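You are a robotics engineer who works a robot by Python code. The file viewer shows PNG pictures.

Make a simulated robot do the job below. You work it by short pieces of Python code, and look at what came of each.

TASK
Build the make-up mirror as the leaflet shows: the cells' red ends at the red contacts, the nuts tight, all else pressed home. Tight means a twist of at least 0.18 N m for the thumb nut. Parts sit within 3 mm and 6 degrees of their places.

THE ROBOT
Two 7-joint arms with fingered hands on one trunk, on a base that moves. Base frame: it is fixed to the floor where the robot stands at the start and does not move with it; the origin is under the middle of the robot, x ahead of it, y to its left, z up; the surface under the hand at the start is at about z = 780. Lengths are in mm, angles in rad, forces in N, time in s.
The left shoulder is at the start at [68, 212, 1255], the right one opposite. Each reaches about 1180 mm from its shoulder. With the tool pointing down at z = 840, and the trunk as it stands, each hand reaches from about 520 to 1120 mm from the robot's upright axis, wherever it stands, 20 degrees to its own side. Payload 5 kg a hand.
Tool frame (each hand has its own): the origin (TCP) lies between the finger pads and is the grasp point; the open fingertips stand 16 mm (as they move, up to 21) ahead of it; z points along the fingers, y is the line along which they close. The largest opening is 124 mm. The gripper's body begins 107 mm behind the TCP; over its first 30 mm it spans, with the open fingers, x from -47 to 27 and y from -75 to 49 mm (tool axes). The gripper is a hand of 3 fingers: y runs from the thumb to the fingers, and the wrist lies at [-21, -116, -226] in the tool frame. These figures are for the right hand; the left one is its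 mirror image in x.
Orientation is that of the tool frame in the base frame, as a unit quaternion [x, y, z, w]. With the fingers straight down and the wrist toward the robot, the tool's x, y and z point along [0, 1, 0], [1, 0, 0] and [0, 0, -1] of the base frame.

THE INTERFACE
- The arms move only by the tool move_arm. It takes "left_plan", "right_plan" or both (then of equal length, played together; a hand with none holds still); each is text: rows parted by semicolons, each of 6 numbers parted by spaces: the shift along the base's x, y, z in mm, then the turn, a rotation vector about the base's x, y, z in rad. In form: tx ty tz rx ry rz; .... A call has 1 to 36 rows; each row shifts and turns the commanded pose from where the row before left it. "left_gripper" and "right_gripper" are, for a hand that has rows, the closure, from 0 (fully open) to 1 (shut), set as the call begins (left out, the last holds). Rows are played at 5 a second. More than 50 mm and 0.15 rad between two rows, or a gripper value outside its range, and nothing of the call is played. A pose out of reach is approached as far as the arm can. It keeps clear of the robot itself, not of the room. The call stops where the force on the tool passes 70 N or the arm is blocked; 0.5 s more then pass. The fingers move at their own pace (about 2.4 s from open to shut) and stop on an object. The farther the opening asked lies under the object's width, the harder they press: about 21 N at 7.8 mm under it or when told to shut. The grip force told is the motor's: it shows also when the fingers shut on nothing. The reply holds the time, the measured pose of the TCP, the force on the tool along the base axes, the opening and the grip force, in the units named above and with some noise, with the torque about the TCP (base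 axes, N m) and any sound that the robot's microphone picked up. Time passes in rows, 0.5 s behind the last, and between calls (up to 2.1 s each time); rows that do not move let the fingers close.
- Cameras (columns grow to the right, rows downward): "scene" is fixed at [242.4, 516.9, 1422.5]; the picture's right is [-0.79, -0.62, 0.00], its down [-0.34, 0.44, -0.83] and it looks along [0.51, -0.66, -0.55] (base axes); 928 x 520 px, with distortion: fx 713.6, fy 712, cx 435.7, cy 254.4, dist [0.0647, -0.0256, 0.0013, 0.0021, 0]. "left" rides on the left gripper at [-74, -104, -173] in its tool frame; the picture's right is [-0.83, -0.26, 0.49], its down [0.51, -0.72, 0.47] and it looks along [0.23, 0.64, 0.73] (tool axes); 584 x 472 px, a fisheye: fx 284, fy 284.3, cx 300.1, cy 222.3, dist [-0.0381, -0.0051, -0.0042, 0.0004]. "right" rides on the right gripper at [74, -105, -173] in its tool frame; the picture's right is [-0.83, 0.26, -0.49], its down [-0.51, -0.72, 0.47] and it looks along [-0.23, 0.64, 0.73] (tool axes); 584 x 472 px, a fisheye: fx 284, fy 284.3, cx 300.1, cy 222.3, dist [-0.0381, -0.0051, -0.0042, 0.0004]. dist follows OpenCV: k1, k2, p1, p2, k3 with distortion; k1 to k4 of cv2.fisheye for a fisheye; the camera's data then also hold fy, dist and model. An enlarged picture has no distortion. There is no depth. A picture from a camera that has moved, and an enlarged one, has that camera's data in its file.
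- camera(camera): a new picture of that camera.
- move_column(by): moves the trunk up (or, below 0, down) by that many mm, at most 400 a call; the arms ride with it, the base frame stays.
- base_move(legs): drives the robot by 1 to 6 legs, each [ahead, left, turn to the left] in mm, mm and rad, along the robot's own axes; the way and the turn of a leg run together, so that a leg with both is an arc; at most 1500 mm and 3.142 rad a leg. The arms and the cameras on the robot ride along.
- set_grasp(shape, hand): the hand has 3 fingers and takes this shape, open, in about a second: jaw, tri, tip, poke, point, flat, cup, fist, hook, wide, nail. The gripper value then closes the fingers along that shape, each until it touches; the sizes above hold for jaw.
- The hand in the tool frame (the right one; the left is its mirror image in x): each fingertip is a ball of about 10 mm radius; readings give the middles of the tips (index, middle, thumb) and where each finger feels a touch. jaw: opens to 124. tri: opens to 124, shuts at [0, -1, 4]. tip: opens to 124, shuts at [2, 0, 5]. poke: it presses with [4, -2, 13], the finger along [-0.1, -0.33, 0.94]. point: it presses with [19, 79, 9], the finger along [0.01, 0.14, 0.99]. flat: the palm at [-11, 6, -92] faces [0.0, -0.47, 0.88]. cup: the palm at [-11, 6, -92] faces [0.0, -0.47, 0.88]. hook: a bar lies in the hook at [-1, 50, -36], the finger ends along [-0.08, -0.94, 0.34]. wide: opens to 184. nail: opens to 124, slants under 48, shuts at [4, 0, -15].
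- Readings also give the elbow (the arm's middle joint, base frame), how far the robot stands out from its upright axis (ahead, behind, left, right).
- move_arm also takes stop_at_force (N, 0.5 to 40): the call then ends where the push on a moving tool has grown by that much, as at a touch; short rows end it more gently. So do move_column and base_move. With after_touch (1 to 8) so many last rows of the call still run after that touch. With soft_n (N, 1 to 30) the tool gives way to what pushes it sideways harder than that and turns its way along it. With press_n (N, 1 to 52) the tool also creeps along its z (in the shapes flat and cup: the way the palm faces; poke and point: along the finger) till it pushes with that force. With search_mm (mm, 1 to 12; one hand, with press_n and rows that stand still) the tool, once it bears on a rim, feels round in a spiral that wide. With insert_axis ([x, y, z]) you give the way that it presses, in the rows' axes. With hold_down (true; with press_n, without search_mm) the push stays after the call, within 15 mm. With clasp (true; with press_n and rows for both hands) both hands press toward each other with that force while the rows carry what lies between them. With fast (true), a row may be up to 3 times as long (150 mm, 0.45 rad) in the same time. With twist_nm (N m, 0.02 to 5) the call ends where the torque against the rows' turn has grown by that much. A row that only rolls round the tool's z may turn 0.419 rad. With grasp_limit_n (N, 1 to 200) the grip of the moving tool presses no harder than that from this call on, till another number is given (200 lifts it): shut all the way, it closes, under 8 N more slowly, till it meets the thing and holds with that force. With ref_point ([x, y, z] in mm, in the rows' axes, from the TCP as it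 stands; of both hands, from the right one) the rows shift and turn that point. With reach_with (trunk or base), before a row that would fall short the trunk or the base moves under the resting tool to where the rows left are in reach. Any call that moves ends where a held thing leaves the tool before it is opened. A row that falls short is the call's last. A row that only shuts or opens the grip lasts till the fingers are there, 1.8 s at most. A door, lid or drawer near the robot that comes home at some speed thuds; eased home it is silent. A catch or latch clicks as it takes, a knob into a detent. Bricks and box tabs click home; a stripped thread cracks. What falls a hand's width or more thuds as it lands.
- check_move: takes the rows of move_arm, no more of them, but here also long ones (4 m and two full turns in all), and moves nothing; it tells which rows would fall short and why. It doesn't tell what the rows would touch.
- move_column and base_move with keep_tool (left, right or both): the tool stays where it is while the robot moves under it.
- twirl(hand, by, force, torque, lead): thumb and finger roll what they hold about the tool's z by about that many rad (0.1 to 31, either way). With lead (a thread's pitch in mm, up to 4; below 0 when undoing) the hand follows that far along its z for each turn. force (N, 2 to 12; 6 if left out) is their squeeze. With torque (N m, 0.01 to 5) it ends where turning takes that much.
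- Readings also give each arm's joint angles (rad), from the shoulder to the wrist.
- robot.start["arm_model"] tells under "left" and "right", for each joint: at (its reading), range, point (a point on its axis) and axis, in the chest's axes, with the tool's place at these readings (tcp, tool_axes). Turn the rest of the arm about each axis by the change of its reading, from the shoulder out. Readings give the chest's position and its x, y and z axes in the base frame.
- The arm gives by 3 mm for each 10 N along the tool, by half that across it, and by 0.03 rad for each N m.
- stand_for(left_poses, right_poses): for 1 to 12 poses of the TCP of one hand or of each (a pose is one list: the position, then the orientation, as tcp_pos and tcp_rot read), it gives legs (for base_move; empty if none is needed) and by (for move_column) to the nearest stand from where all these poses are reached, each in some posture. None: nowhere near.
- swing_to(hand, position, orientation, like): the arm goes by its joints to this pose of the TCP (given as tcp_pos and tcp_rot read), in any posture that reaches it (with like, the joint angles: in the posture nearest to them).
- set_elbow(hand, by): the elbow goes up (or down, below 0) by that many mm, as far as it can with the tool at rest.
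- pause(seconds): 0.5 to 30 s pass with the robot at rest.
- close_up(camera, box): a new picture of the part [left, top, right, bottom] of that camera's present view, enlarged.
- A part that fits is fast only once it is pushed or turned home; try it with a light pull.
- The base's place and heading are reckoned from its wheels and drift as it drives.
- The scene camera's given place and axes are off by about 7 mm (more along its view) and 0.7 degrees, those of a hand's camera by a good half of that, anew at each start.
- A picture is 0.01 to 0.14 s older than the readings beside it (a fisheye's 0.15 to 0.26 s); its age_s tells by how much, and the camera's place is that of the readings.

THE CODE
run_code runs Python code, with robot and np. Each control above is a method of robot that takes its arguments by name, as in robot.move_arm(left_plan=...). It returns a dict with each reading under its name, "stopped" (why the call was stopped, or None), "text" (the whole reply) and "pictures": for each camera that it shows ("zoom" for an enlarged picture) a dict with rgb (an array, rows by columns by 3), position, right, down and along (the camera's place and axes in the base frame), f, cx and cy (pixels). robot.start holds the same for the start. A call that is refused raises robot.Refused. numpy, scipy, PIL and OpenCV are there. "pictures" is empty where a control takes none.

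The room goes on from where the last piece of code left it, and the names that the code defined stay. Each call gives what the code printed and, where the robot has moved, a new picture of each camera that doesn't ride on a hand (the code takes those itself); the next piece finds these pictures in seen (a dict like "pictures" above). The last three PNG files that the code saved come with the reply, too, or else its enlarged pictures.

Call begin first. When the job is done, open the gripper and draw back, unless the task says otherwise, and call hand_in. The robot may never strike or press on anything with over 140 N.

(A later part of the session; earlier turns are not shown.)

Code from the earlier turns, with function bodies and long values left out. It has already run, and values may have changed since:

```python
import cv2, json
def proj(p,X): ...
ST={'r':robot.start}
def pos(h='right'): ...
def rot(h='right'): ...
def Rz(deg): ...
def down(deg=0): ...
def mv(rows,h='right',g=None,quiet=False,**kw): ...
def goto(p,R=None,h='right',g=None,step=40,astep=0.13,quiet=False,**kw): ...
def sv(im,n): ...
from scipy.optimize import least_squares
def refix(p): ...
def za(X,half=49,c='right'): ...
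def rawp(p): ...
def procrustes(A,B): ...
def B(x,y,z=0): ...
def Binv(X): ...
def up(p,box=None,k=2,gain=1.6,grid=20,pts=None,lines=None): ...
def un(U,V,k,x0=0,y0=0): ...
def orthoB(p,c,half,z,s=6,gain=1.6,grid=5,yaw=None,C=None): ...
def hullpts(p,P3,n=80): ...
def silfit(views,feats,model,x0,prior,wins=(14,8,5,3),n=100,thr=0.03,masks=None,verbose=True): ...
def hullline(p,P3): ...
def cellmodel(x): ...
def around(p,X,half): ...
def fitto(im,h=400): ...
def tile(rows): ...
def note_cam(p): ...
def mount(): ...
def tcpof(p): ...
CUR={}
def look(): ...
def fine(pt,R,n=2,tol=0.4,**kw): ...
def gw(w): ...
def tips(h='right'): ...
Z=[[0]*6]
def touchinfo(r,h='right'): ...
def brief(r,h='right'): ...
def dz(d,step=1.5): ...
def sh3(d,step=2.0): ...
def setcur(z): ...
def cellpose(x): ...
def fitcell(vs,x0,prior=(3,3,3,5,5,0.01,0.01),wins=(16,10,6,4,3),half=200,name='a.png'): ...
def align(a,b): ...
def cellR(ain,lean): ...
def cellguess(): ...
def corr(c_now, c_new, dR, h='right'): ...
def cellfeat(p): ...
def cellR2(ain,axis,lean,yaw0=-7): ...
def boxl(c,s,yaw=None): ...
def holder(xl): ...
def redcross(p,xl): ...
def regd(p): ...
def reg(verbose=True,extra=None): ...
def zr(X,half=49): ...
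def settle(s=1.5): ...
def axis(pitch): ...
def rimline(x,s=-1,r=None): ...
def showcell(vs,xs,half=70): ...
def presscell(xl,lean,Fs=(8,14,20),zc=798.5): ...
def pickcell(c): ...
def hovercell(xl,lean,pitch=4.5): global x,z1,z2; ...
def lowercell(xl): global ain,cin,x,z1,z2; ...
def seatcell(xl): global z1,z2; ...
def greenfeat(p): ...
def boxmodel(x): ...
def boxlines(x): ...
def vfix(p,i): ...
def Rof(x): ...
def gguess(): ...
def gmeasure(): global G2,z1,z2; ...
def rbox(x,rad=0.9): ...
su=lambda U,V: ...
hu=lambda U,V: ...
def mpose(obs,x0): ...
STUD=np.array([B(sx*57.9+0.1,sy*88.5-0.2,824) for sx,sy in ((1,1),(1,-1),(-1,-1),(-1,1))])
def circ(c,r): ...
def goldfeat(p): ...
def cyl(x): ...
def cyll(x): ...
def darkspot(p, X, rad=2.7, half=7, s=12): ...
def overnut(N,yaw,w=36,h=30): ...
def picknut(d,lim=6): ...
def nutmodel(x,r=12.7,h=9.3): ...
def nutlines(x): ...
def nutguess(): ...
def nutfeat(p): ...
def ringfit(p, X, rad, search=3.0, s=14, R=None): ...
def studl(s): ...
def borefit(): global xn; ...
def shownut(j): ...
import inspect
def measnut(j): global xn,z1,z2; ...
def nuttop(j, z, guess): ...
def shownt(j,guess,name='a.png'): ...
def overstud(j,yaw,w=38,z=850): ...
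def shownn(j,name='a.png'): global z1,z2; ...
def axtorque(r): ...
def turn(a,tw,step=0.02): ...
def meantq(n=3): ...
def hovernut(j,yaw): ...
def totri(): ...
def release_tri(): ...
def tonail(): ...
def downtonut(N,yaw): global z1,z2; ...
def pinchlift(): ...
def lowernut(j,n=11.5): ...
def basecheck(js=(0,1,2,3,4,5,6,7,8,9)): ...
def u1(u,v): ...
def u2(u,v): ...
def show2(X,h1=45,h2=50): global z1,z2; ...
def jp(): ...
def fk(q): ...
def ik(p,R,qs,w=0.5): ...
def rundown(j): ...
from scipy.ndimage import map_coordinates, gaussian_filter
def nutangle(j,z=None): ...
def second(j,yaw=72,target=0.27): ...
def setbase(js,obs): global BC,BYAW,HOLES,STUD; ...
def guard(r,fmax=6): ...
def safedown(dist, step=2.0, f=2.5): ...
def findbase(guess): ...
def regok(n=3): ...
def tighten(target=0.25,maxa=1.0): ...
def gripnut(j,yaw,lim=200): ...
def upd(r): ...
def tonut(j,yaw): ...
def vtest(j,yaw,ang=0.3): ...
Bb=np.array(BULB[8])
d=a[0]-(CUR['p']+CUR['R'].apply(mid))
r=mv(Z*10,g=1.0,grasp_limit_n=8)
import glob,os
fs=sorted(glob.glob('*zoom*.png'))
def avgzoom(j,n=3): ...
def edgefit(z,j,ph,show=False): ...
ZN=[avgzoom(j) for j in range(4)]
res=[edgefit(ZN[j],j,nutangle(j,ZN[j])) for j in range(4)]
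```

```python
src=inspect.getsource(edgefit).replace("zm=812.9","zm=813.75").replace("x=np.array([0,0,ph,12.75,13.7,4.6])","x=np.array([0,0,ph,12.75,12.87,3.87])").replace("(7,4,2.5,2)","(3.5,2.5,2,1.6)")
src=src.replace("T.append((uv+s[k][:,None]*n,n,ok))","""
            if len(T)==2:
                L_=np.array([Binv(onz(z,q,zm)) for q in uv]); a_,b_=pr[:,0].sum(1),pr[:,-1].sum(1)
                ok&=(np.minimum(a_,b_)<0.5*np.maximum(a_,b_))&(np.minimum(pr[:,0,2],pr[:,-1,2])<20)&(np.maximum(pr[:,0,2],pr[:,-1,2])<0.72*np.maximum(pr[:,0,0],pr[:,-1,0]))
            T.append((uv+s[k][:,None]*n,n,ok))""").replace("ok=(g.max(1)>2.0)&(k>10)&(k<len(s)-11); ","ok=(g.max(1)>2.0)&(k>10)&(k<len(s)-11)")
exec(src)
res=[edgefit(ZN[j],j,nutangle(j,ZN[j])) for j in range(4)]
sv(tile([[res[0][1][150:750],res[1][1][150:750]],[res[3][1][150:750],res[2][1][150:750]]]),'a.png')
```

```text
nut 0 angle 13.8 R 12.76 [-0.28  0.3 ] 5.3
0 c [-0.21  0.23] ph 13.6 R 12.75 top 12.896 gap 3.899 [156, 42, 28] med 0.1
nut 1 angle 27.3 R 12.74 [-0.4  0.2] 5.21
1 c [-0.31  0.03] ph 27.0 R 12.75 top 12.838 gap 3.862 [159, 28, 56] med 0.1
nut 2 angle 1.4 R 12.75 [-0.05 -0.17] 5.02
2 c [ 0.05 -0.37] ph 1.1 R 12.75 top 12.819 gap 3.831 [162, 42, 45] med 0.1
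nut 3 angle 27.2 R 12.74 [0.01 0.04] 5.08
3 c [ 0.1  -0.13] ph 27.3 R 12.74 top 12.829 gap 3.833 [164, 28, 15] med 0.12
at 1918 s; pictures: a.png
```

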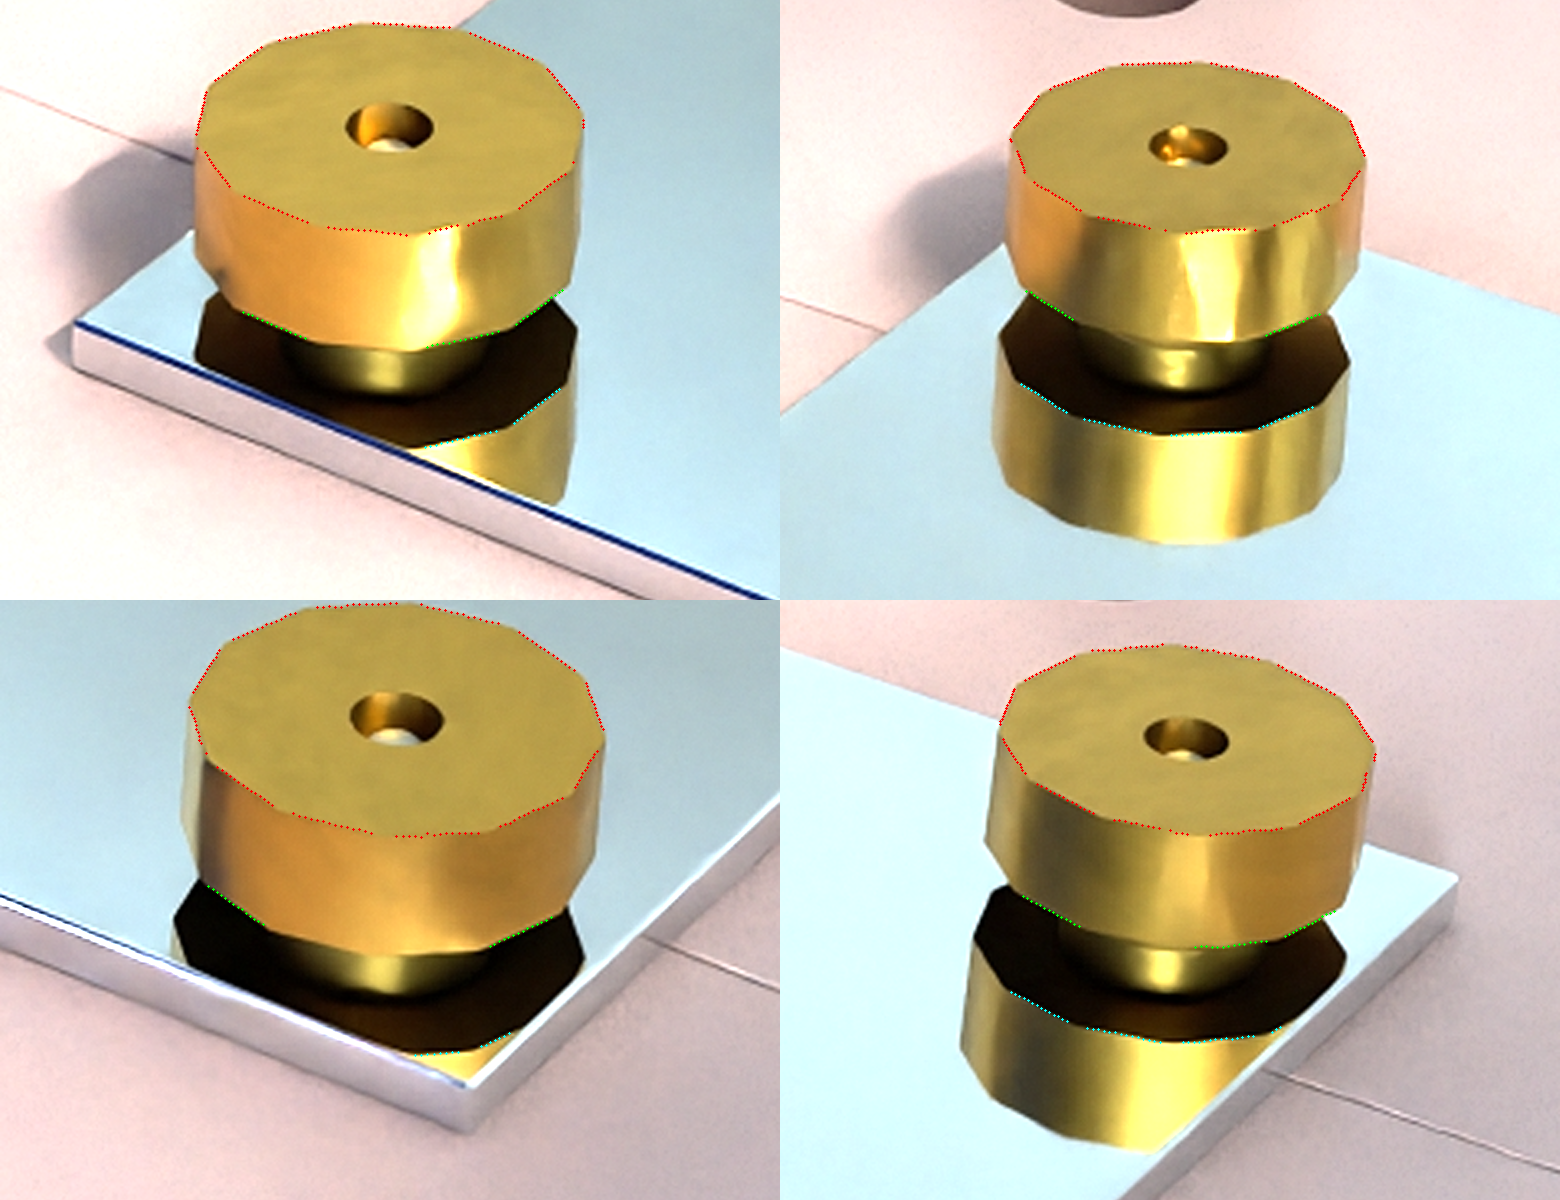

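```python
mv(Z*10,g=1.0,grasp_limit_n=10,quiet=True); print(tips().tolist())
def probe(X,name):
    Rg=down(50); P=np.array(X,float)+[0,-1,17+12]
    guard(goto(P+[0,0,35],Rg,quiet=True)); guard(goto(P,Rg,step=10,quiet=True)); settle(1.5)
    for k in range(12):
        r=mv(dz(-1.6,0.8)+Z,stop_at_force=2.5,quiet=True)
        if r['stopped'] or r['right_ft_force'][2]>2.5: break
    print(name,'z',pos()[2],'stopped',r['stopped']); r=mv(Z*5,press_n=5,quiet=True)
    rs=[mv(Z,quiet=True) for _ in range(8)]
    print('  z',[r['right_tcp_pos'][2] for r in rs]); print('  Fz',[r['right_ft_force'][2] for r in rs]); print('  touch',[None if not r.get('right_touch') else sum(t is not None for t in r['right_touch']) for r in rs], rs[-1].get('right_touch'))
    mv(dz(10,2.5)+dz(30,10),quiet=True)
probe(B(0,115,809.9),'base'); probe(B(0,40,813.8),'mirror'); probe(np.r_[STUD[2][:2]*0+STUD[0][:2],826.6],'nut0')
```

```text
[[4.8, 4.4, 5.1], [-12.0, -2.7, -70.1], [-0.1, -9.2, 3.5]]
base z 831.3 stopped stopped in row 3 (right hand): the force on the tool changed by as much as was asked; the commanded pose now lies on the row's line, as far along as the tool got
  z [831.1, 831.1, 831.1, 831.1, 831.1, 831.1, 831.1, 831.1]
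  Fz [4.6, 4.2, 3.8, 5.1, 4.2, 5.2, 4.3, 4.8]
  touch [1, 1, 1, 1, 1, 1, 1, 1] [None, None, [1.1, -15.5, 15.8]]
mirror z 832.1 stopped stopped in row 3 (right hand): the force on the tool changed by as much as was asked; the commanded pose now lies on the row's line, as far along as the tool got
  z [831.9, 831.9, 831.9, 831.9, 831.9, 831.9, 831.9, 831.9]
  Fz [4.8, 4.8, 5.9, 5.5, 4.5, 4.8, 4.7, 5.3]
  touch [1, 1, 1, 1, 1, 1, 1, 1] [[7.1, 11.8, 17.3], None, None]
nut0 z 843.6 stopped stopped in row 3 (right hand): the force on the tool changed by as much as was asked; the commanded pose now lies on the row's line, as far along as the tool got
  z [843.3, 843.3, 843.3, 843.3, 843.3, 843.3, 843.3, 843.3]
  Fz [4.6, 3.7, 3.6, 3.4, 2.7, 4.2, 4.2, 4.6]
  touch [None, None, None, None, None, None, None, None] None
at 1967 s; pictures: scene
```

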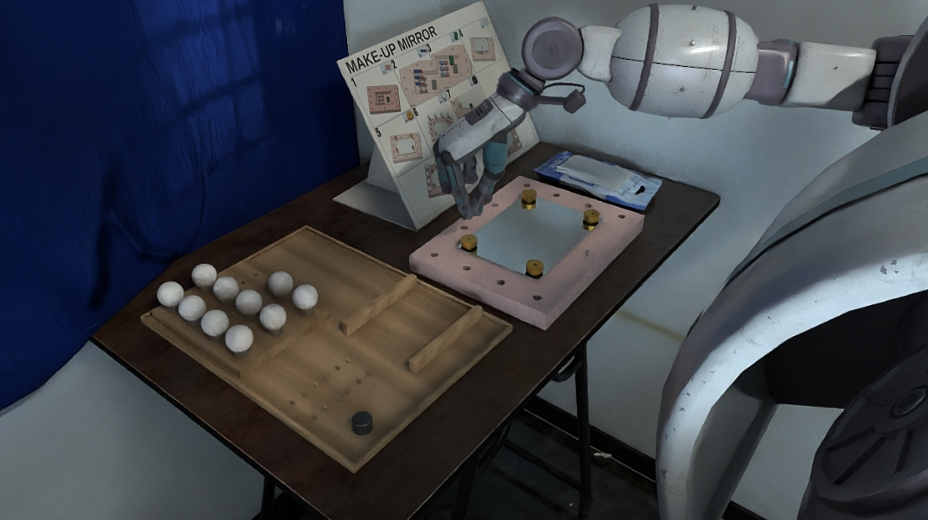

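```python
mv(dz(20,10),g=gw(40),quiet=True); tonail()
CN=np.array([3.6,-0.8,0]); Rg=down(75); P=np.r_[STUD[0][:2],832]-Rg.apply(CN)-[-0.3,1.5,0]
guard(goto(P+[0,0,30],Rg,step=20,quiet=True)); guard(goto(P,Rg,step=10,quiet=True)); settle(2); regok()
d=np.r_[STUD[0][:2],0]-(CUR['p']+CUR['R'].apply(CN)); d[2]=0; print(d,CUR['p'][2]); assert np.linalg.norm(d)<5
guard(mv(sh3(d+[0,0,816.5-CUR['p'][2]],2.5)+Z*2,quiet=True),3.5)
if safedown(4.9,step=1.4): mv(dz(1.0,0.5)+Z*2,quiet=True)
settle(1); regok(); print('nut in tool',CUR['R'].inv().apply(np.r_[STUD[0][:2],826.6]-CUR['p']))
for w in (27,23.5,20,16.5):
    r=guard(mv(Z*6,g=gw(w),grasp_limit_n=200),7); print(w,tips().tolist())
    if r['right_grip_force']>14: break
shownn(0)
```

```text
[[4.1, 27.5, -16.2], [-12.3, -4.0, -57.1], [3.1, -29.9, -16.2]]
reg [1, 2, 3, 5] [-0.93  1.3   0.86] [ 0.02  0.02 -0.  ] rms 0.13
[0.64 3.69 0.  ] 832.4627055355355
t=1983.8 [ 767.8 -233.7  812.6] rv [ 0.3 -0.1 75.3] F [-0.4, -0.3, 0.2] M [0.04, 0.01, 0.02] w 36.4 gf 0.1 touch None
reg [1, 2, 3, 5] [0.5  1.15 0.04] [ 0.02  0.   -0.01] rms 0.16
nut in tool [  2.92  -1.11 -13.57]
t=1986.8 [ 767.9 -233.7  812.7] rv [ 0.3 -0.1 75.3] F [-0.6, -0.3, 0.1] M [0.0, -0.02, -0.03] w 27.3 gf 0.1 touch None
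27 [[5.1, 23.3, -15.0], [-12.3, -4.0, -57.1], [3.1, -23.9, -15.1]]
t=1988.4 [ 767.9 -233.8  812.7] rv [ 0.3 -0.1 75.3] F [0.3, 0.5, -0.5] M [0.01, 0.03, -0.02] w 24.7 gf 0.1 touch None
23.5 [[4.4, 23.6, -13.7], [-12.5, -4.8, -57.4], [2.9, -23.7, -16.0]]
t=1990.3 [ 768.1 -233.3  812.5] rv [ 0.2  0.  75.3] F [0.7, 1.9, 0.2] M [-0.04, 0.0, -0.06] w 21.6 gf 4.0 touch [[6.1, 13.1, -15.5], None, [1.8, -12.1, -15.9]]
20 [[4.5, 21.1, -14.6], [-13.7, -4.2, -64.7], [4.1, -20.8, -17.0]]
t=1992.3 [ 768.2 -233.6  812.7] rv [ 0.3 -0.1 75.3] F [0.7, 2.5, -0.2] M [-0.04, 0.03, -0.03] w 19.7 gf 8.1 touch [[6.1, 12.6, -13.7], None, [1.8, -10.9, -15.5]]
16.5 [[4.9, 19.7, -13.4], [-12.7, -2.9, -70.7], [3.1, -19.7, -17.3]]
  reg [1, 2, 3, 5] [0.44 1.29 0.2 ] [ 0.02  0.02 -0.04] rms 0.14
true [ 767.45 -232.96  813.11] nut in tool [  3.07  -1.37 -13.69]
at 1992 s; pictures: scene, a.png
```

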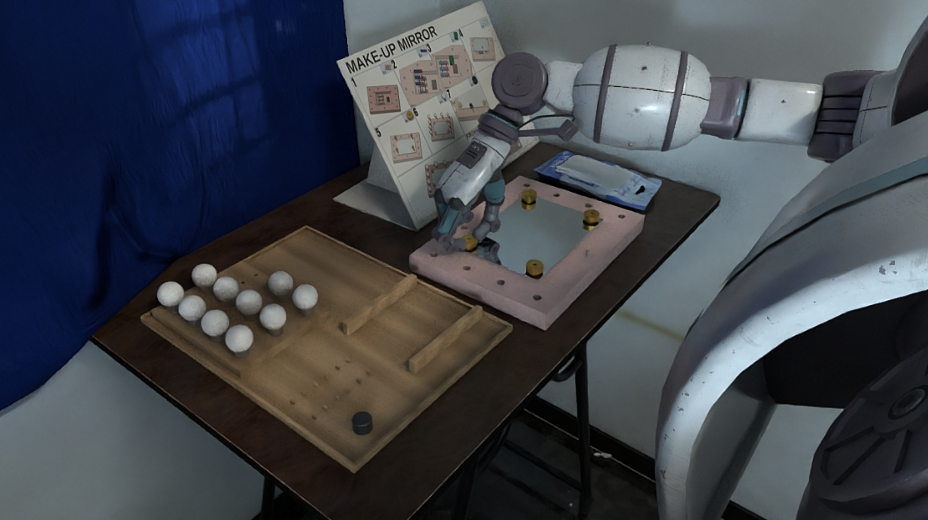

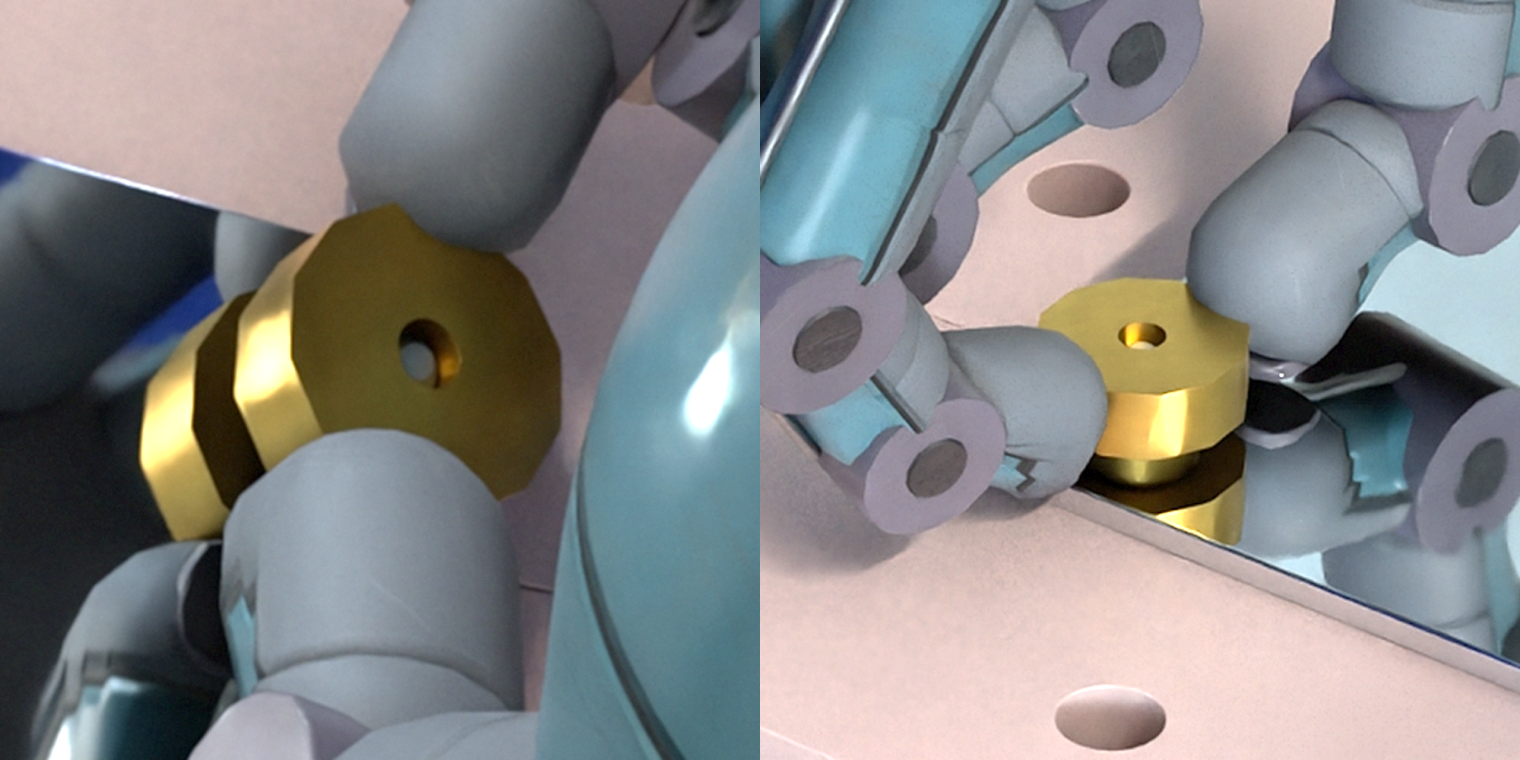

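```python
mv(sh3(rot().apply([0,0.8,0]),0.4)+Z,quiet=True)
for w in (13,9.5):
    r=guard(mv(Z*6,g=gw(w)),7)
    if r['right_grip_force']>19 or r['right_grip_width']<13: break
print(tips().tolist())
def tight2(c_tool,target,maxa,wmin=12.5):
    tot=0
    while True:
        rs=[upd(robot.pause(seconds=0.6)) for _ in range(5)]; c=rot().apply(c_tool)
        F=np.mean([r['right_ft_force'] for r in rs],0); M=np.mean([r['right_moment'] for r in rs],0); t=(M-np.cross(c/1000,F))[2]; r=rs[-1]
        print('%.2f torque %.3f'%(tot,t),F.round(1),r['right_grip_width'],r['right_grip_force'],tips()[[0,2]].tolist())
        if t>=target or tot>maxa or np.linalg.norm(F)>7 or r['right_grip_width']<wmin: return t
        a=0.08; n=6; s=np.clip(np.r_[F[:2]*0.15,0],-1,1)/n
        r=mv([[s[0],s[1],0,0,0,-a/n]]*n,twist_nm=0.2,ref_point=c.tolist(),quiet=True); tot+=a
        if r['stopped']: brief(r)
        if 'crack' in r['text'] or 'left the tool' in r['text']: return t
t=tight2(np.array([3.3,-1.2,-14]),0.255,0.55); shownn(0)
```

```text
t=1994.5 [ 767.9 -233.5  812.4] rv [ 0.1  0.3 75.2] F [2.1, 2.2, 0.5] M [-0.09, 0.03, -0.06] w 18.7 gf 16.3 touch [[5.0, 12.7, -14.3], None, [0.1, -10.8, -14.0]]
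t=1995.9 [ 768.1 -233.5  812.3] rv [ 0.   0.3 75.1] F [0.3, 0.9, 2.6] M [-0.09, 0.03, -0.06] w 17.8 gf 21.3 touch [[6.8, 12.2, -15.0], None, [0.6, -10.5, -12.7]]
[[7.1, 18.9, -15.1], [-12.7, -2.9, -70.7], [1.6, -19.0, -17.0]]
0.00 torque -0.001 [2.5 0.7 2.4] 18.3 21.2 [[4.6, 19.1, -15.3], [3.7, -18.8, -17.6]]
0.08 torque 0.026 [ 1.  -0.6  2.9] 18.3 20.6 [[4.6, 19.1, -15.3], [3.7, -18.8, -17.6]]
0.16 torque 0.062 [-3.2 -0.3  0.3] 17.8 20.7 [[4.8, 18.3, -14.2], [3.7, -18.8, -17.6]]
0.24 torque 0.030 [-0.4  0.2  2. ] 17.8 21.6 [[4.8, 18.4, -14.6], [3.5, -18.8, -17.3]]
0.32 torque 0.068 [ 0.6  3.9 -0.2] 18.1 21.0 [[4.8, 18.4, -14.6], [1.9, -19.3, -16.3]]
0.40 torque 0.080 [ 1.8 -1.3  0.2] 18.1 21.1 [[5.1, 18.0, -14.6], [3.2, -19.8, -16.5]]
0.48 torque 0.087 [-1.   0.6 -2.7] 17.5 20.7 [[5.1, 18.0, -14.6], [3.2, -19.8, -16.5]]
0.56 torque 0.089 [-0.4 -0.2  0.2] 17.4 20.8 [[5.1, 18.0, -14.6], [3.2, -19.8, -16.5]]
  reg [0, 1, 2, 3, 5, 6] [ 0.26 -0.23 -1.3 ] [ 0.06  0.03 -0.07] rms 0.16
true [ 767.4  -234.64  812.38] nut in tool [  3.04  -1.66 -14.41]
at 2030 s; pictures: scene, a.png
```

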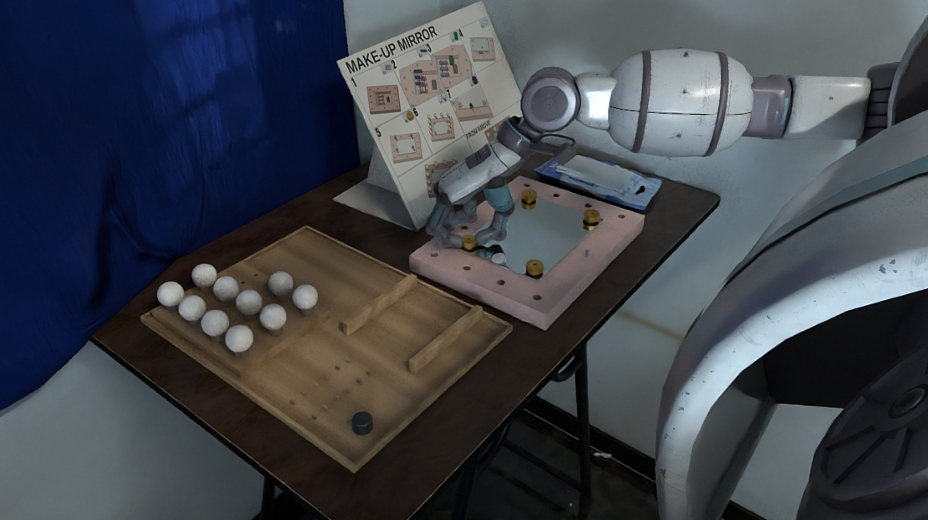

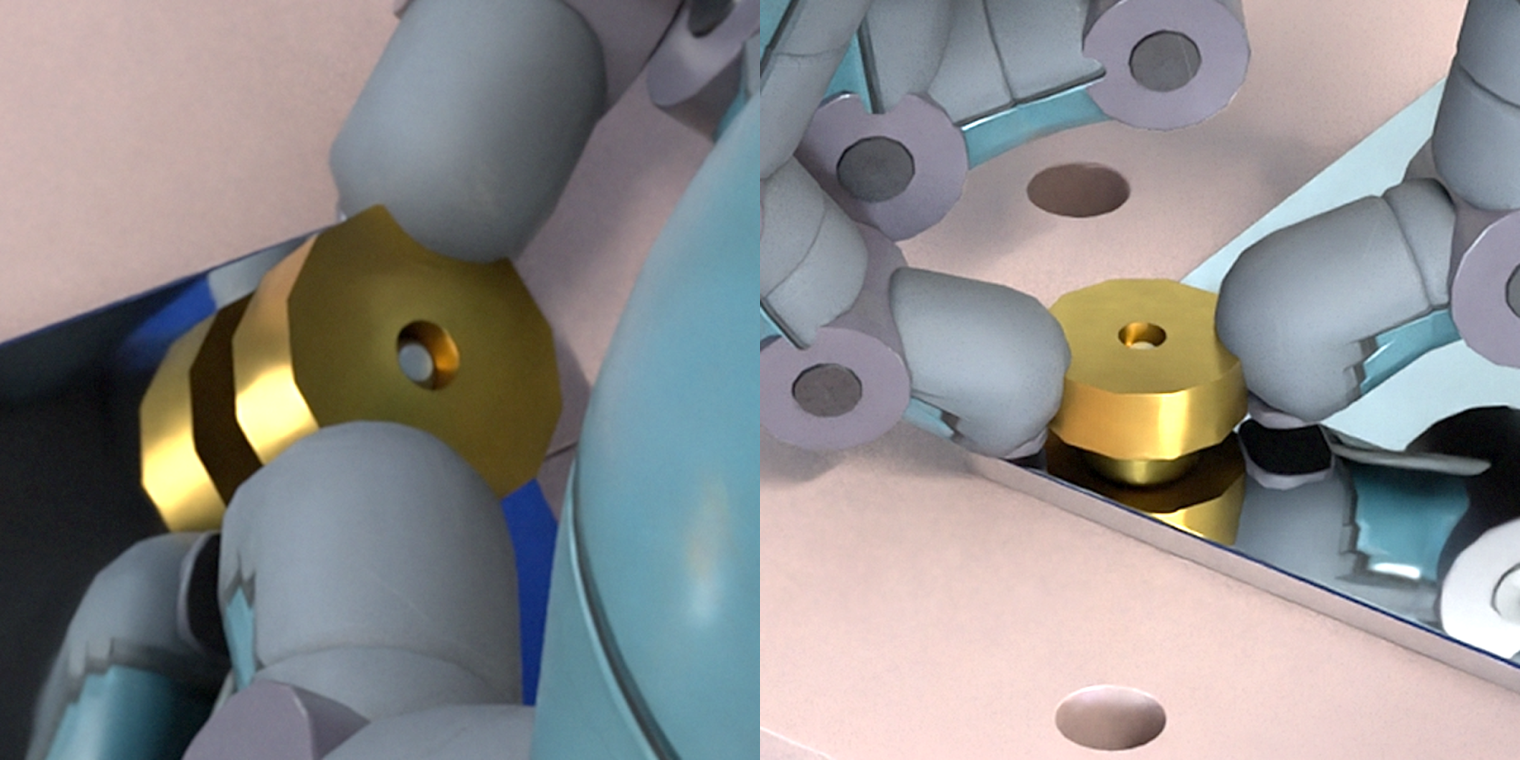

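```python
t=tight2(np.array([3.3,-1.2,-14]),0.255,0.70); shownn(0); brief(ST['r']); jp()
```

```text
0.00 torque 0.091 [-0.6 -0.6  0.1] 17.4 20.9 [[5.1, 18.0, -14.6], [3.2, -19.8, -16.5]]
0.08 torque 0.107 [-0.6 -0.2 -0.1] 17.6 20.9 [[5.1, 18.0, -14.6], [3.2, -19.8, -16.5]]
0.16 torque 0.114 [-4.3  0.3 -0. ] 17.4 20.7 [[5.1, 18.0, -14.6], [3.9, -18.3, -16.8]]
0.24 torque 0.099 [ 2.   2.4 -0.3] 17.5 20.7 [[5.1, 18.0, -14.6], [3.7, -18.6, -16.9]]
0.32 torque 0.110 [-0.6 -0.4  0.5] 17.1 20.5 [[4.9, 18.5, -14.0], [2.4, -19.6, -17.3]]
0.40 torque 0.134 [ 0.2 -0.1  0.1] 17.0 20.1 [[4.9, 18.5, -14.0], [2.4, -19.6, -17.3]]
0.48 torque 0.151 [-0.2 -0.5  0.5] 17.4 20.9 [[4.9, 18.5, -14.0], [2.7, -19.2, -16.9]]
0.56 torque 0.164 [ 1.   0.5 -0.2] 17.4 21.0 [[4.9, 18.5, -14.0], [2.7, -19.2, -16.9]]
0.64 torque 0.162 [-0.7  2.3  2.1] 17.6 21.0 [[5.0, 16.7, -14.9], [2.7, -19.2, -16.9]]
0.72 torque 0.158 [-0.1 -0.   0.1] 17.6 21.4 [[5.0, 16.7, -14.9], [2.7, -19.2, -16.9]]
  reg [0, 1, 2, 3, 7, 8] [ 0.17 -0.83  1.53] [ 0.   -0.02 -0.04] rms 0.18
true [ 765.63 -236.73  812.61] nut in tool [  3.29  -1.47 -14.18]
t=2073.7 [ 765.7 -236.2  812.5] rv [0.2 0.4 2.4] F [-0.4, 0.3, -0.4] M [0.01, 0.1, 0.15] w 17.6 gf 21.4 touch [[3.5, 12.1, -12.9], None, [4.2, -11.5, -16.4]]
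[0.764, 1.066, -0.52, 1.998, 0.7, -1.098, 0.658] [271.4, -491.5, 1029.9]
at 2074 s; pictures: scene, a.png
```

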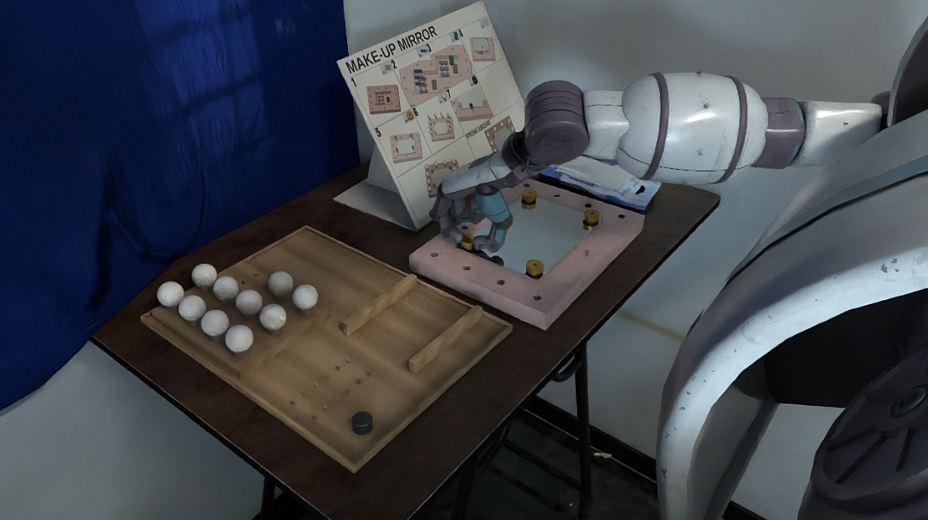

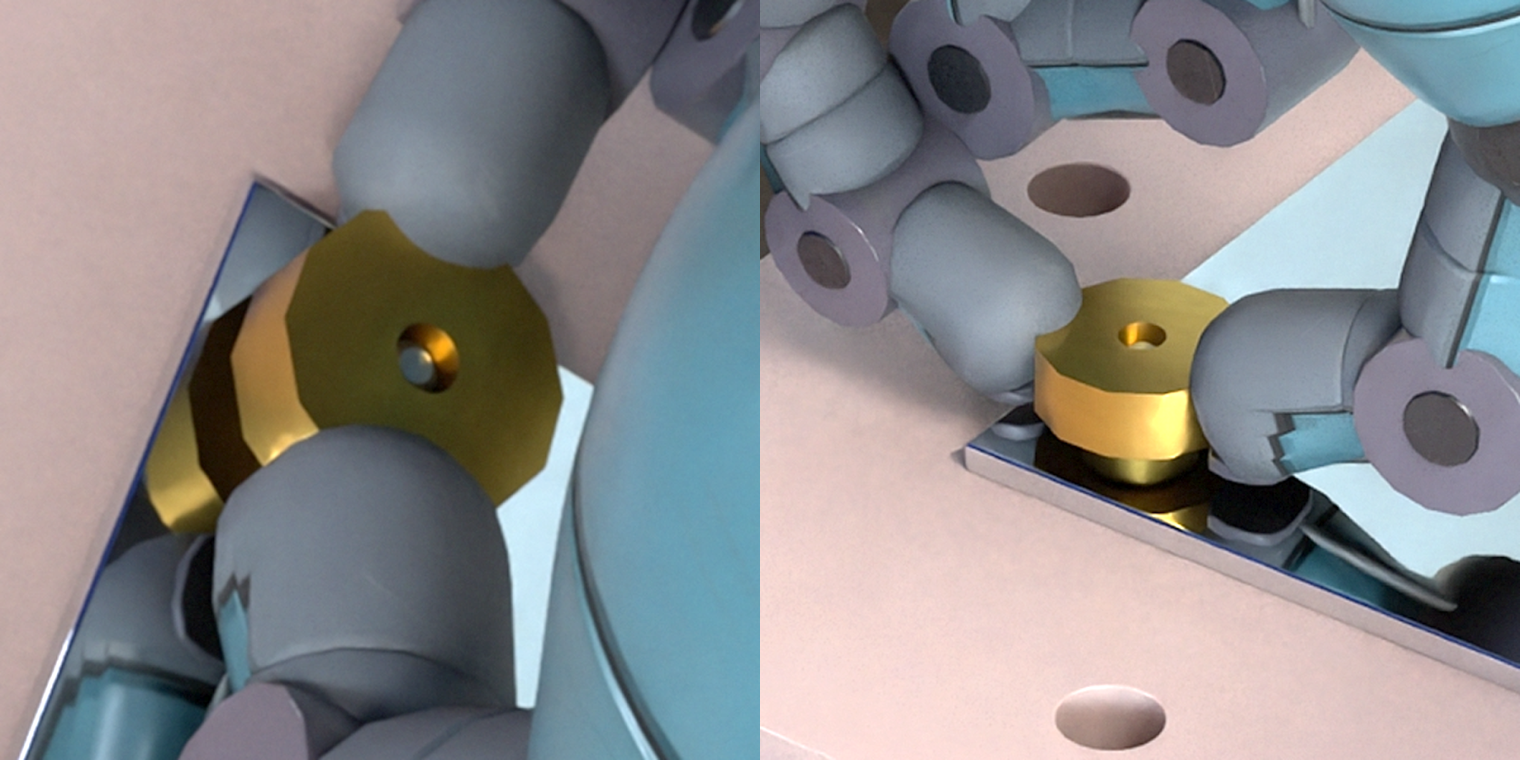

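```python
def nutstate(j,n=2):
    z=avgzoom(j,n); x,img=edgefit(z,j,nutangle(j,z)); return x,img
xa,ia=nutstate(0,3)
mv(Z*3,g=gw(36)); xb,ib=nutstate(0,1)
settle(3); xc,ic=nutstate(0,1)
mv(dz(8,2)+dz(50,10),quiet=True); settle(10); xd,id_=nutstate(0,3)
sv(tile([[ia[150:750],ib[150:750]],[ic[150:750],id_[150:750]]]),'a.png')
```

```text
nut 0 angle 15.4 R 12.73 [-0.3   0.42] 4.14
0 c [-0.27  0.34] ph 16.0 R 12.74 top 12.900 gap 3.903 [111, 28, 14] med 0.11
t=2075.5 [ 766.  -233.9  810.4] rv [0.2 0.1 2.1] F [0.3, 0.2, 0.3] M [-0.01, 0.02, -0.01] w 36.6 gf 0.0 touch None
nut 0 angle 17.2 R 12.75 [-0.3   0.32] 6.71
0 c [-0.2   0.19] ph 17.1 R 12.76 top 12.840 gap 3.850 [168, 42, 29] med 0.1
nut 0 angle 17.3 R 12.75 [-0.3   0.31] 6.75
0 c [-0.2   0.19] ph 17.0 R 12.76 top 12.839 gap 3.846 [168, 42, 29] med 0.1
nut 0 angle 17.2 R 12.76 [-0.3   0.31] 5.19
0 c [-0.2   0.19] ph 16.9 R 12.76 top 12.846 gap 3.844 [167, 42, 29] med 0.1
at 2091 s; pictures: scene, a.png
```

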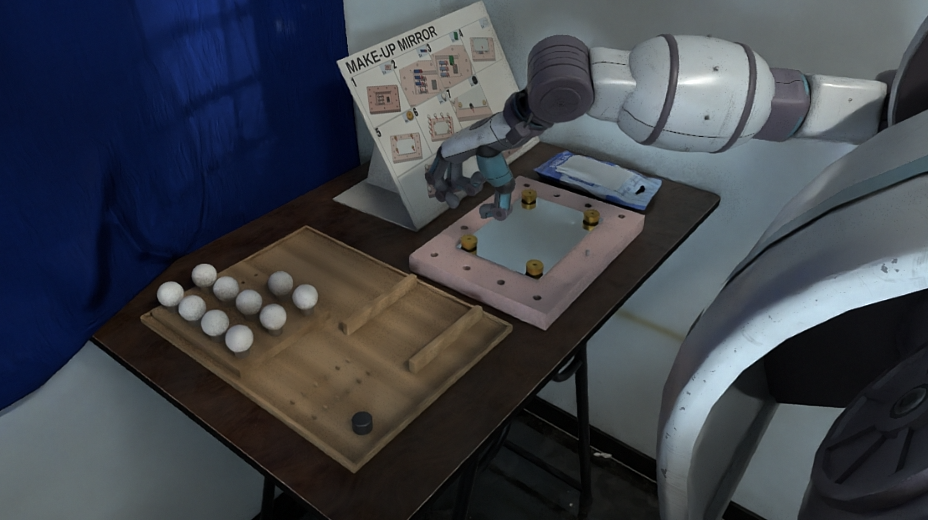

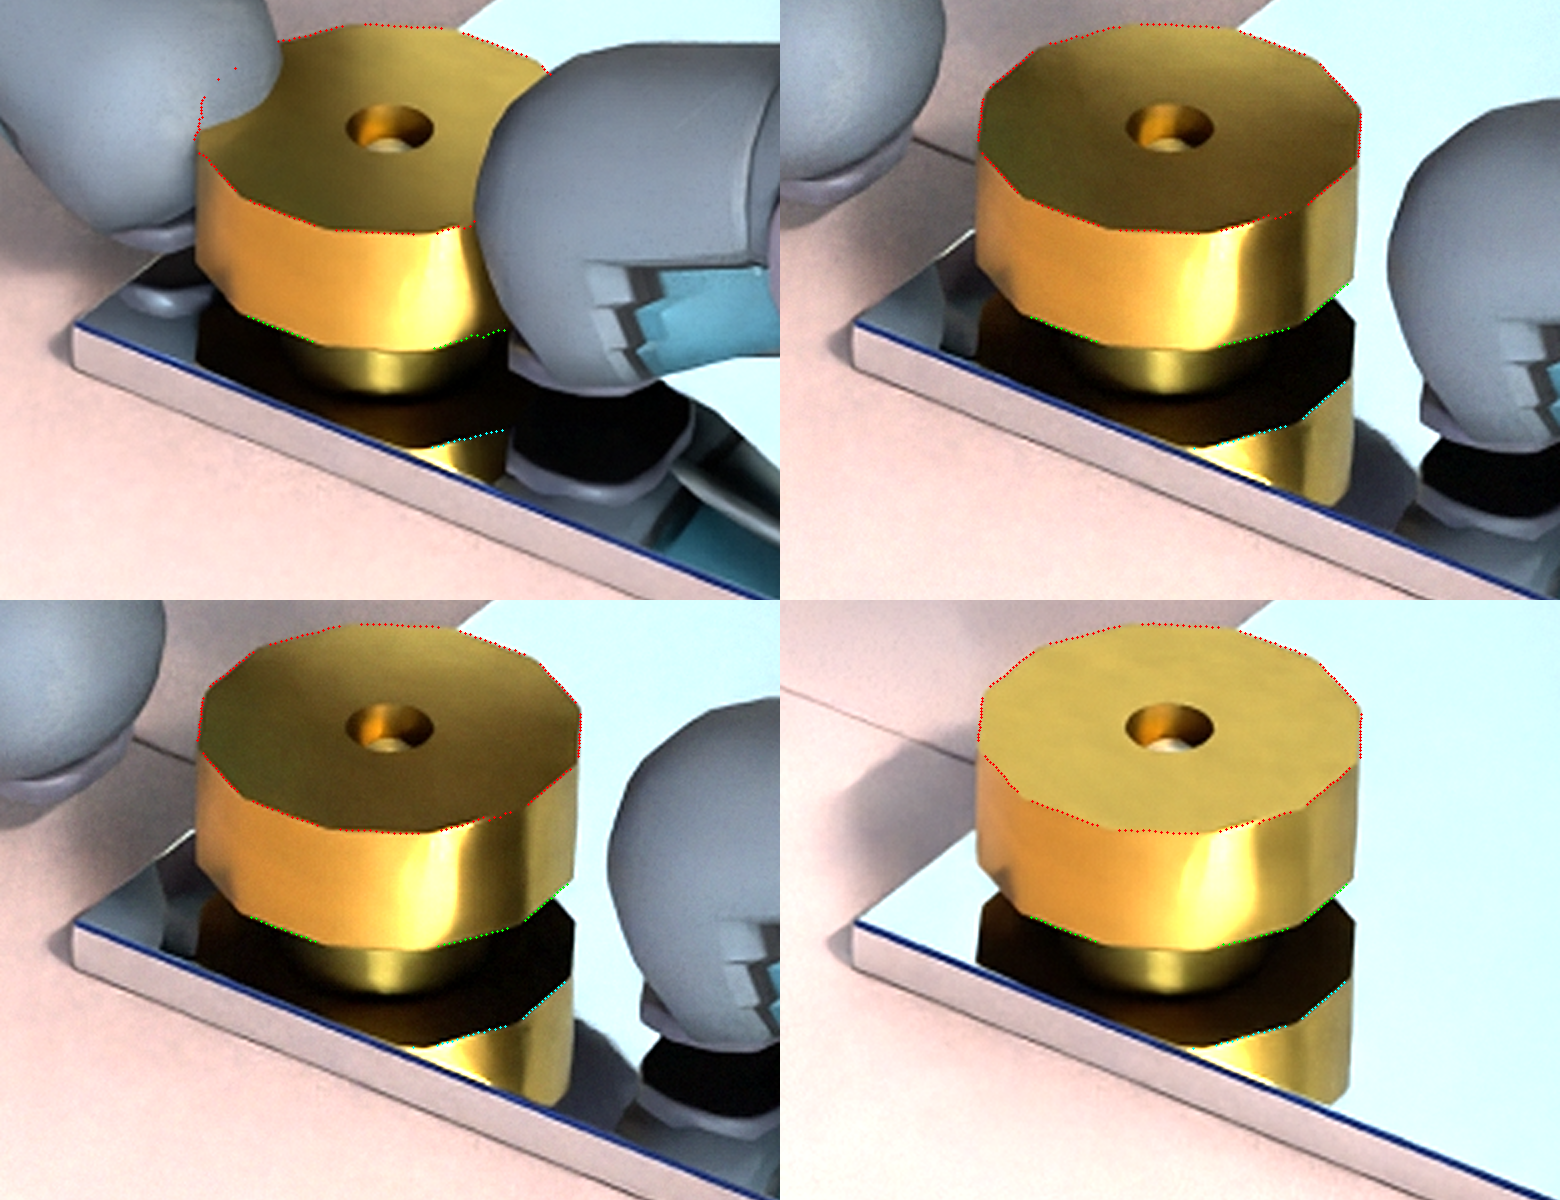

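```python
def nailgrip(j,yaw):
    mv(Z*5,g=gw(37),quiet=True)
    Rg=down(yaw); P=np.r_[STUD[j][:2],834]-Rg.apply(CN)-[-0.3,1.0,0]
    guard(goto(P+[0,0,35],Rg,step=20,quiet=True)); guard(goto(P,Rg,step=10,quiet=True)); settle(2); regok()
    d=np.r_[STUD[j][:2],0]-(CUR['p']+CUR['R'].apply(CN)); d[2]=0; assert np.linalg.norm(d)<5.5
    guard(mv(sh3(d+[0,0,816.5-CUR['p'][2]],2.5)+Z*2,quiet=True),3.5)
    if safedown(4.5,step=1.5): mv(dz(1.0,0.5)+Z*2,quiet=True)
    settle(1); regok(); e=CUR['R'].inv().apply(np.r_[STUD[j][:2],826.6]-CUR['p']); print('nut in tool',e)
    d=CUR['R'].apply(np.r_[e[:2]-[3.3,-1.2],0]); d[2]=np.clip(-14.3-e[2],-1.5,0) if e[2]>-13.3 else 0
    assert np.linalg.norm(d)<3.5; guard(mv(sh3(0.8*d,0.7)+Z*2,quiet=True),3.5)
    for w in (22,16,9.5):
        r=guard(mv(Z*6,g=gw(w),quiet=True),7)
        if r['right_grip_force']>19 or r['right_grip_width']<14: break
    brief(r); assert r['right_grip_width']>15 and r['right_grip_force']>15
def qangle(j):
    import io,contextlib
    with contextlib.redirect_stdout(io.StringIO()): return nutangle(j)
def tight2(j,target,maxa,wmin=13.5,c_tool=np.array([3.3,-1.2,-14]),a=0.1):
    tot=0
    while True:
        rs=[upd(robot.pause(seconds=0.5)) for _ in range(4)]; c=rot().apply(c_tool)
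        F=np.mean([r['right_ft_force'] for r in rs],0); M=np.mean([r['right_moment'] for r in rs],0); t=(M-np.cross(c/1000,F))[2]; r=rs[-1]
        print('%.0f deg torque %.3f nut %.1f'%(np.degrees(tot),t,qangle(j)),F.round(1),r['right_grip_width'],r['right_grip_force'],tips()[[0,2],0].tolist())
        if t>=target or tot>maxa or np.linalg.norm(F)>7 or r['right_grip_width']<wmin: return t
        n=5; s=np.clip(np.r_[F[:2]*0.15,0],-1,1)/n
        r=mv([[s[0],s[1],0,0,0,-a/n]]*n,twist_nm=0.25,ref_point=c.tolist(),quiet=True); tot+=a
        if r['stopped']: brief(r)
        if 'crack' in r['text'] or 'left the tool' in r['text']: return t
nailgrip(0,80); t=tight2(0,0.26,1.15); shownn(0)
```

```text
reg [1, 2, 3, 5] [-0.25  2.18  0.61] [0.02 0.01 0.02] rms 0.18
t=2102.6 [ 768.  -233.7  810.2] rv [ 0.4  0.3 80. ] F [-0.8, 0.4, 0.7] M [0.01, -0.02, 0.0] w 36.6 gf 0.0 touch None
reg [1, 2, 3, 5] [-1.37  1.13 -0.12] [0.01 0.02 0.  ] rms 0.14
nut in tool [  2.82  -0.49 -16.41]
t=2110.1 [ 767.4 -233.6  810.9] rv [ 0.3  0.1 80. ] F [-0.4, 1.7, 0.0] M [-0.03, 0.0, 0.03] w 16.7 gf 9.0 touch [[4.2, 13.0, -15.0], None, [3.6, -11.9, -16.6]]
Traceback (most recent call last):
  File "code181", line 29, in <module>
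    nailgrip(0,80); t=tight2(0,0.26,1.15); shownn(0)
    ~~~~~~~~^^^^^^
  File "code181", line 14, in nailgrip
    brief(r); assert r['right_grip_width']>15 and r['right_grip_force']>15
                     ^^^^^^^^^^^^^^^^^^^^^^^^^^^^^^^^^^^^^^^^^^^^^^^^^^^^^
AssertionError
at 2110 s; pictures: scene
```

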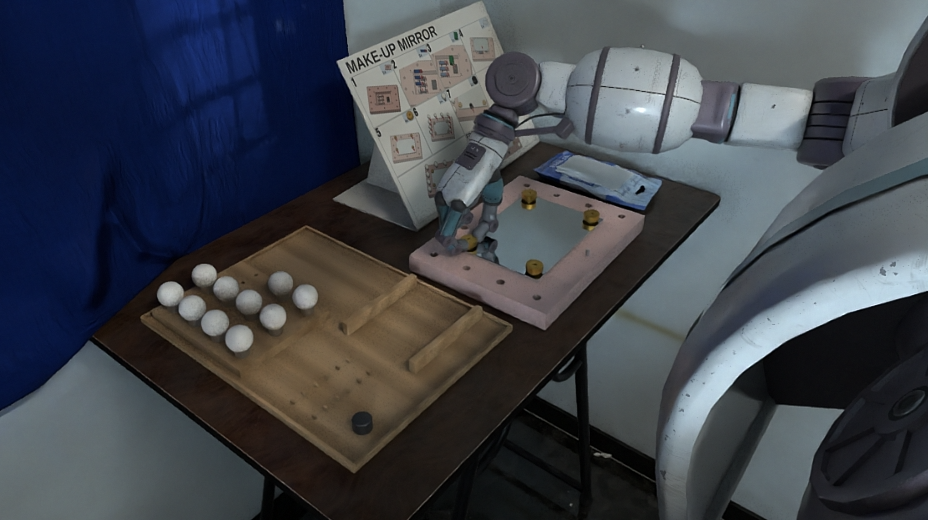

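```python
for k in range(3): r=mv(Z*3); print(tips().tolist())
shownn(0)
```

```text
t=2110.8 [ 767.5 -233.7  810.9] rv [ 0.3  0.1 80. ] F [-1.1, 0.9, 0.4] M [0.03, 0.0, 0.02] w 16.7 gf 8.8 touch [[4.6, 13.0, -14.5], None, [4.1, -11.7, -16.8]]
[[4.9, 17.5, -15.5], [-11.4, -3.3, -69.7], [2.3, -19.6, -16.7]]
t=2111.5 [ 767.5 -233.7  810.9] rv [ 0.3  0.1 80. ] F [-0.2, 0.9, -0.7] M [-0.02, 0.01, 0.01] w 16.7 gf 9.0 touch [[3.9, 12.7, -14.9], None, [4.2, -11.2, -17.3]]
[[4.9, 17.5, -15.5], [-11.4, -3.3, -69.7], [2.3, -19.6, -16.7]]
t=2112.2 [ 767.5 -233.7  810.8] rv [ 0.3  0.1 80. ] F [0.2, 1.3, -0.3] M [0.0, 0.03, 0.05] w 16.7 gf 8.6 touch [[3.5, 12.9, -14.6], None, [4.5, -11.8, -17.4]]
[[4.9, 17.5, -15.5], [-11.4, -3.3, -69.7], [2.3, -19.6, -16.7]]
  reg [1, 2, 3, 5] [-1.74  1.43 -0.21] [0.01 0.01 0.04] rms 0.19
true [ 766.93 -232.74  810.48] nut in tool [  2.64  -1.28 -16.32]
at 2112 s; pictures: scene, a.png
```

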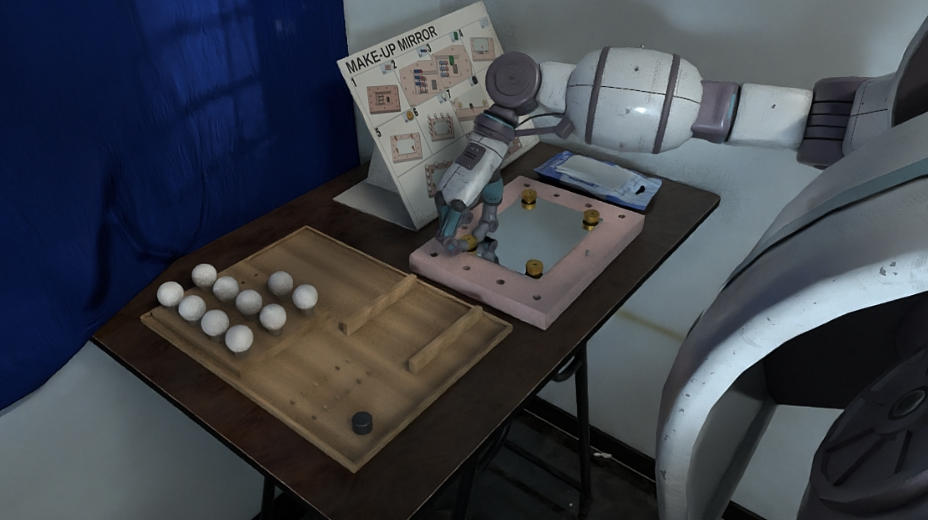

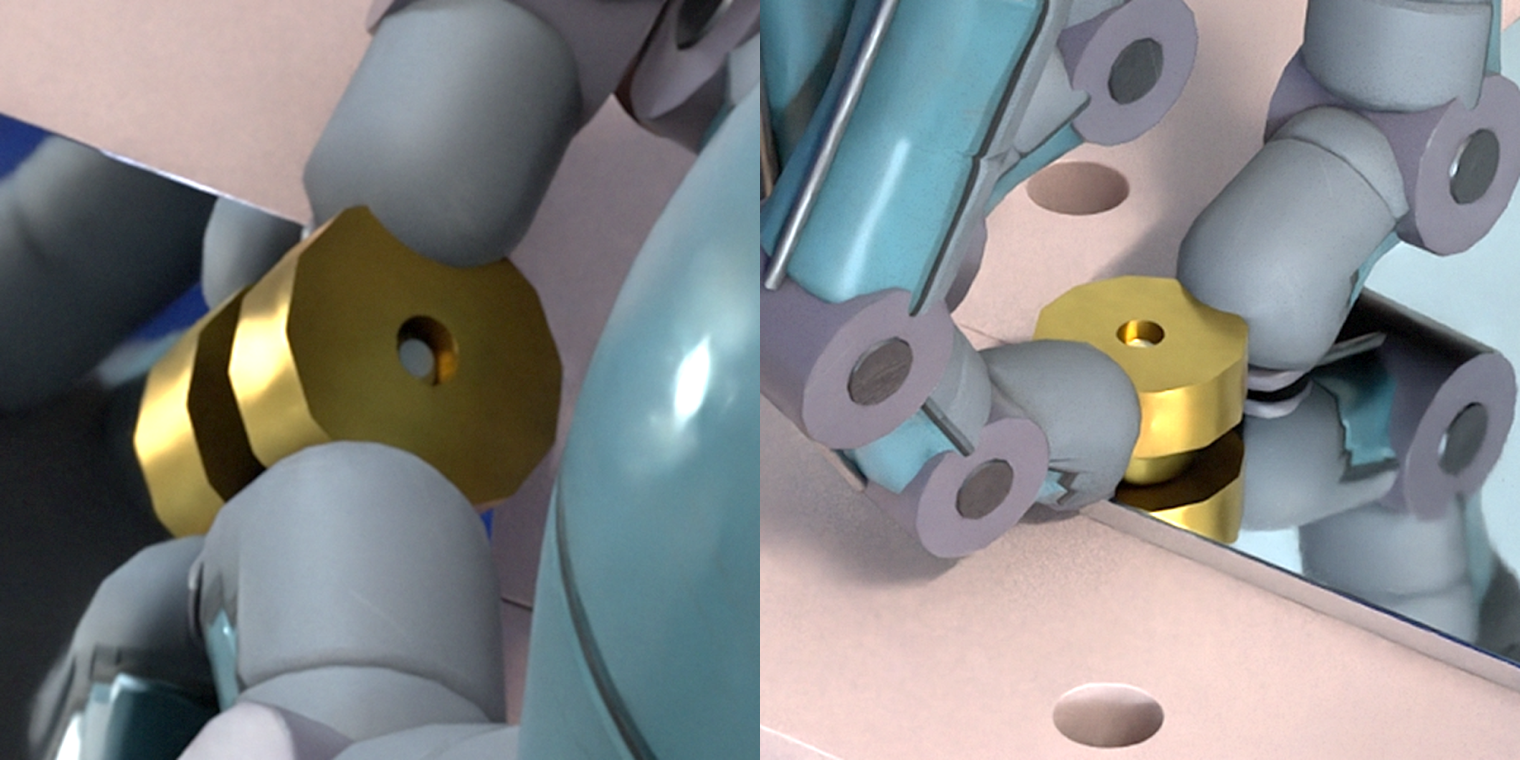

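```python
r=guard(mv(Z*6,g=gw(6),grasp_limit_n=200),7)
if r['right_grip_force']<18 and r['right_grip_width']>14: r=guard(mv(Z*6,g=gw(2.5)),7)
print(tips().tolist())
```

```text
t=2113.6 [ 767.5 -233.7  810.8] rv [ 0.3  0.1 80. ] F [0.9, 0.4, 0.4] M [0.01, 0.0, 0.03] w 16.7 gf 9.3 touch [[4.5, 13.1, -14.9], None, [4.2, -11.8, -16.8]]
t=2115.0 [ 767.5 -233.7  810.8] rv [ 0.3  0.1 80. ] F [-0.1, 0.1, 1.2] M [0.02, 0.0, 0.01] w 16.7 gf 9.6 touch [[3.4, 13.7, -15.8], None, [4.2, -11.8, -17.1]]
[[4.9, 17.5, -15.5], [-11.4, -3.3, -69.7], [2.3, -19.6, -16.7]]
at 2115 s; pictures: scene
```

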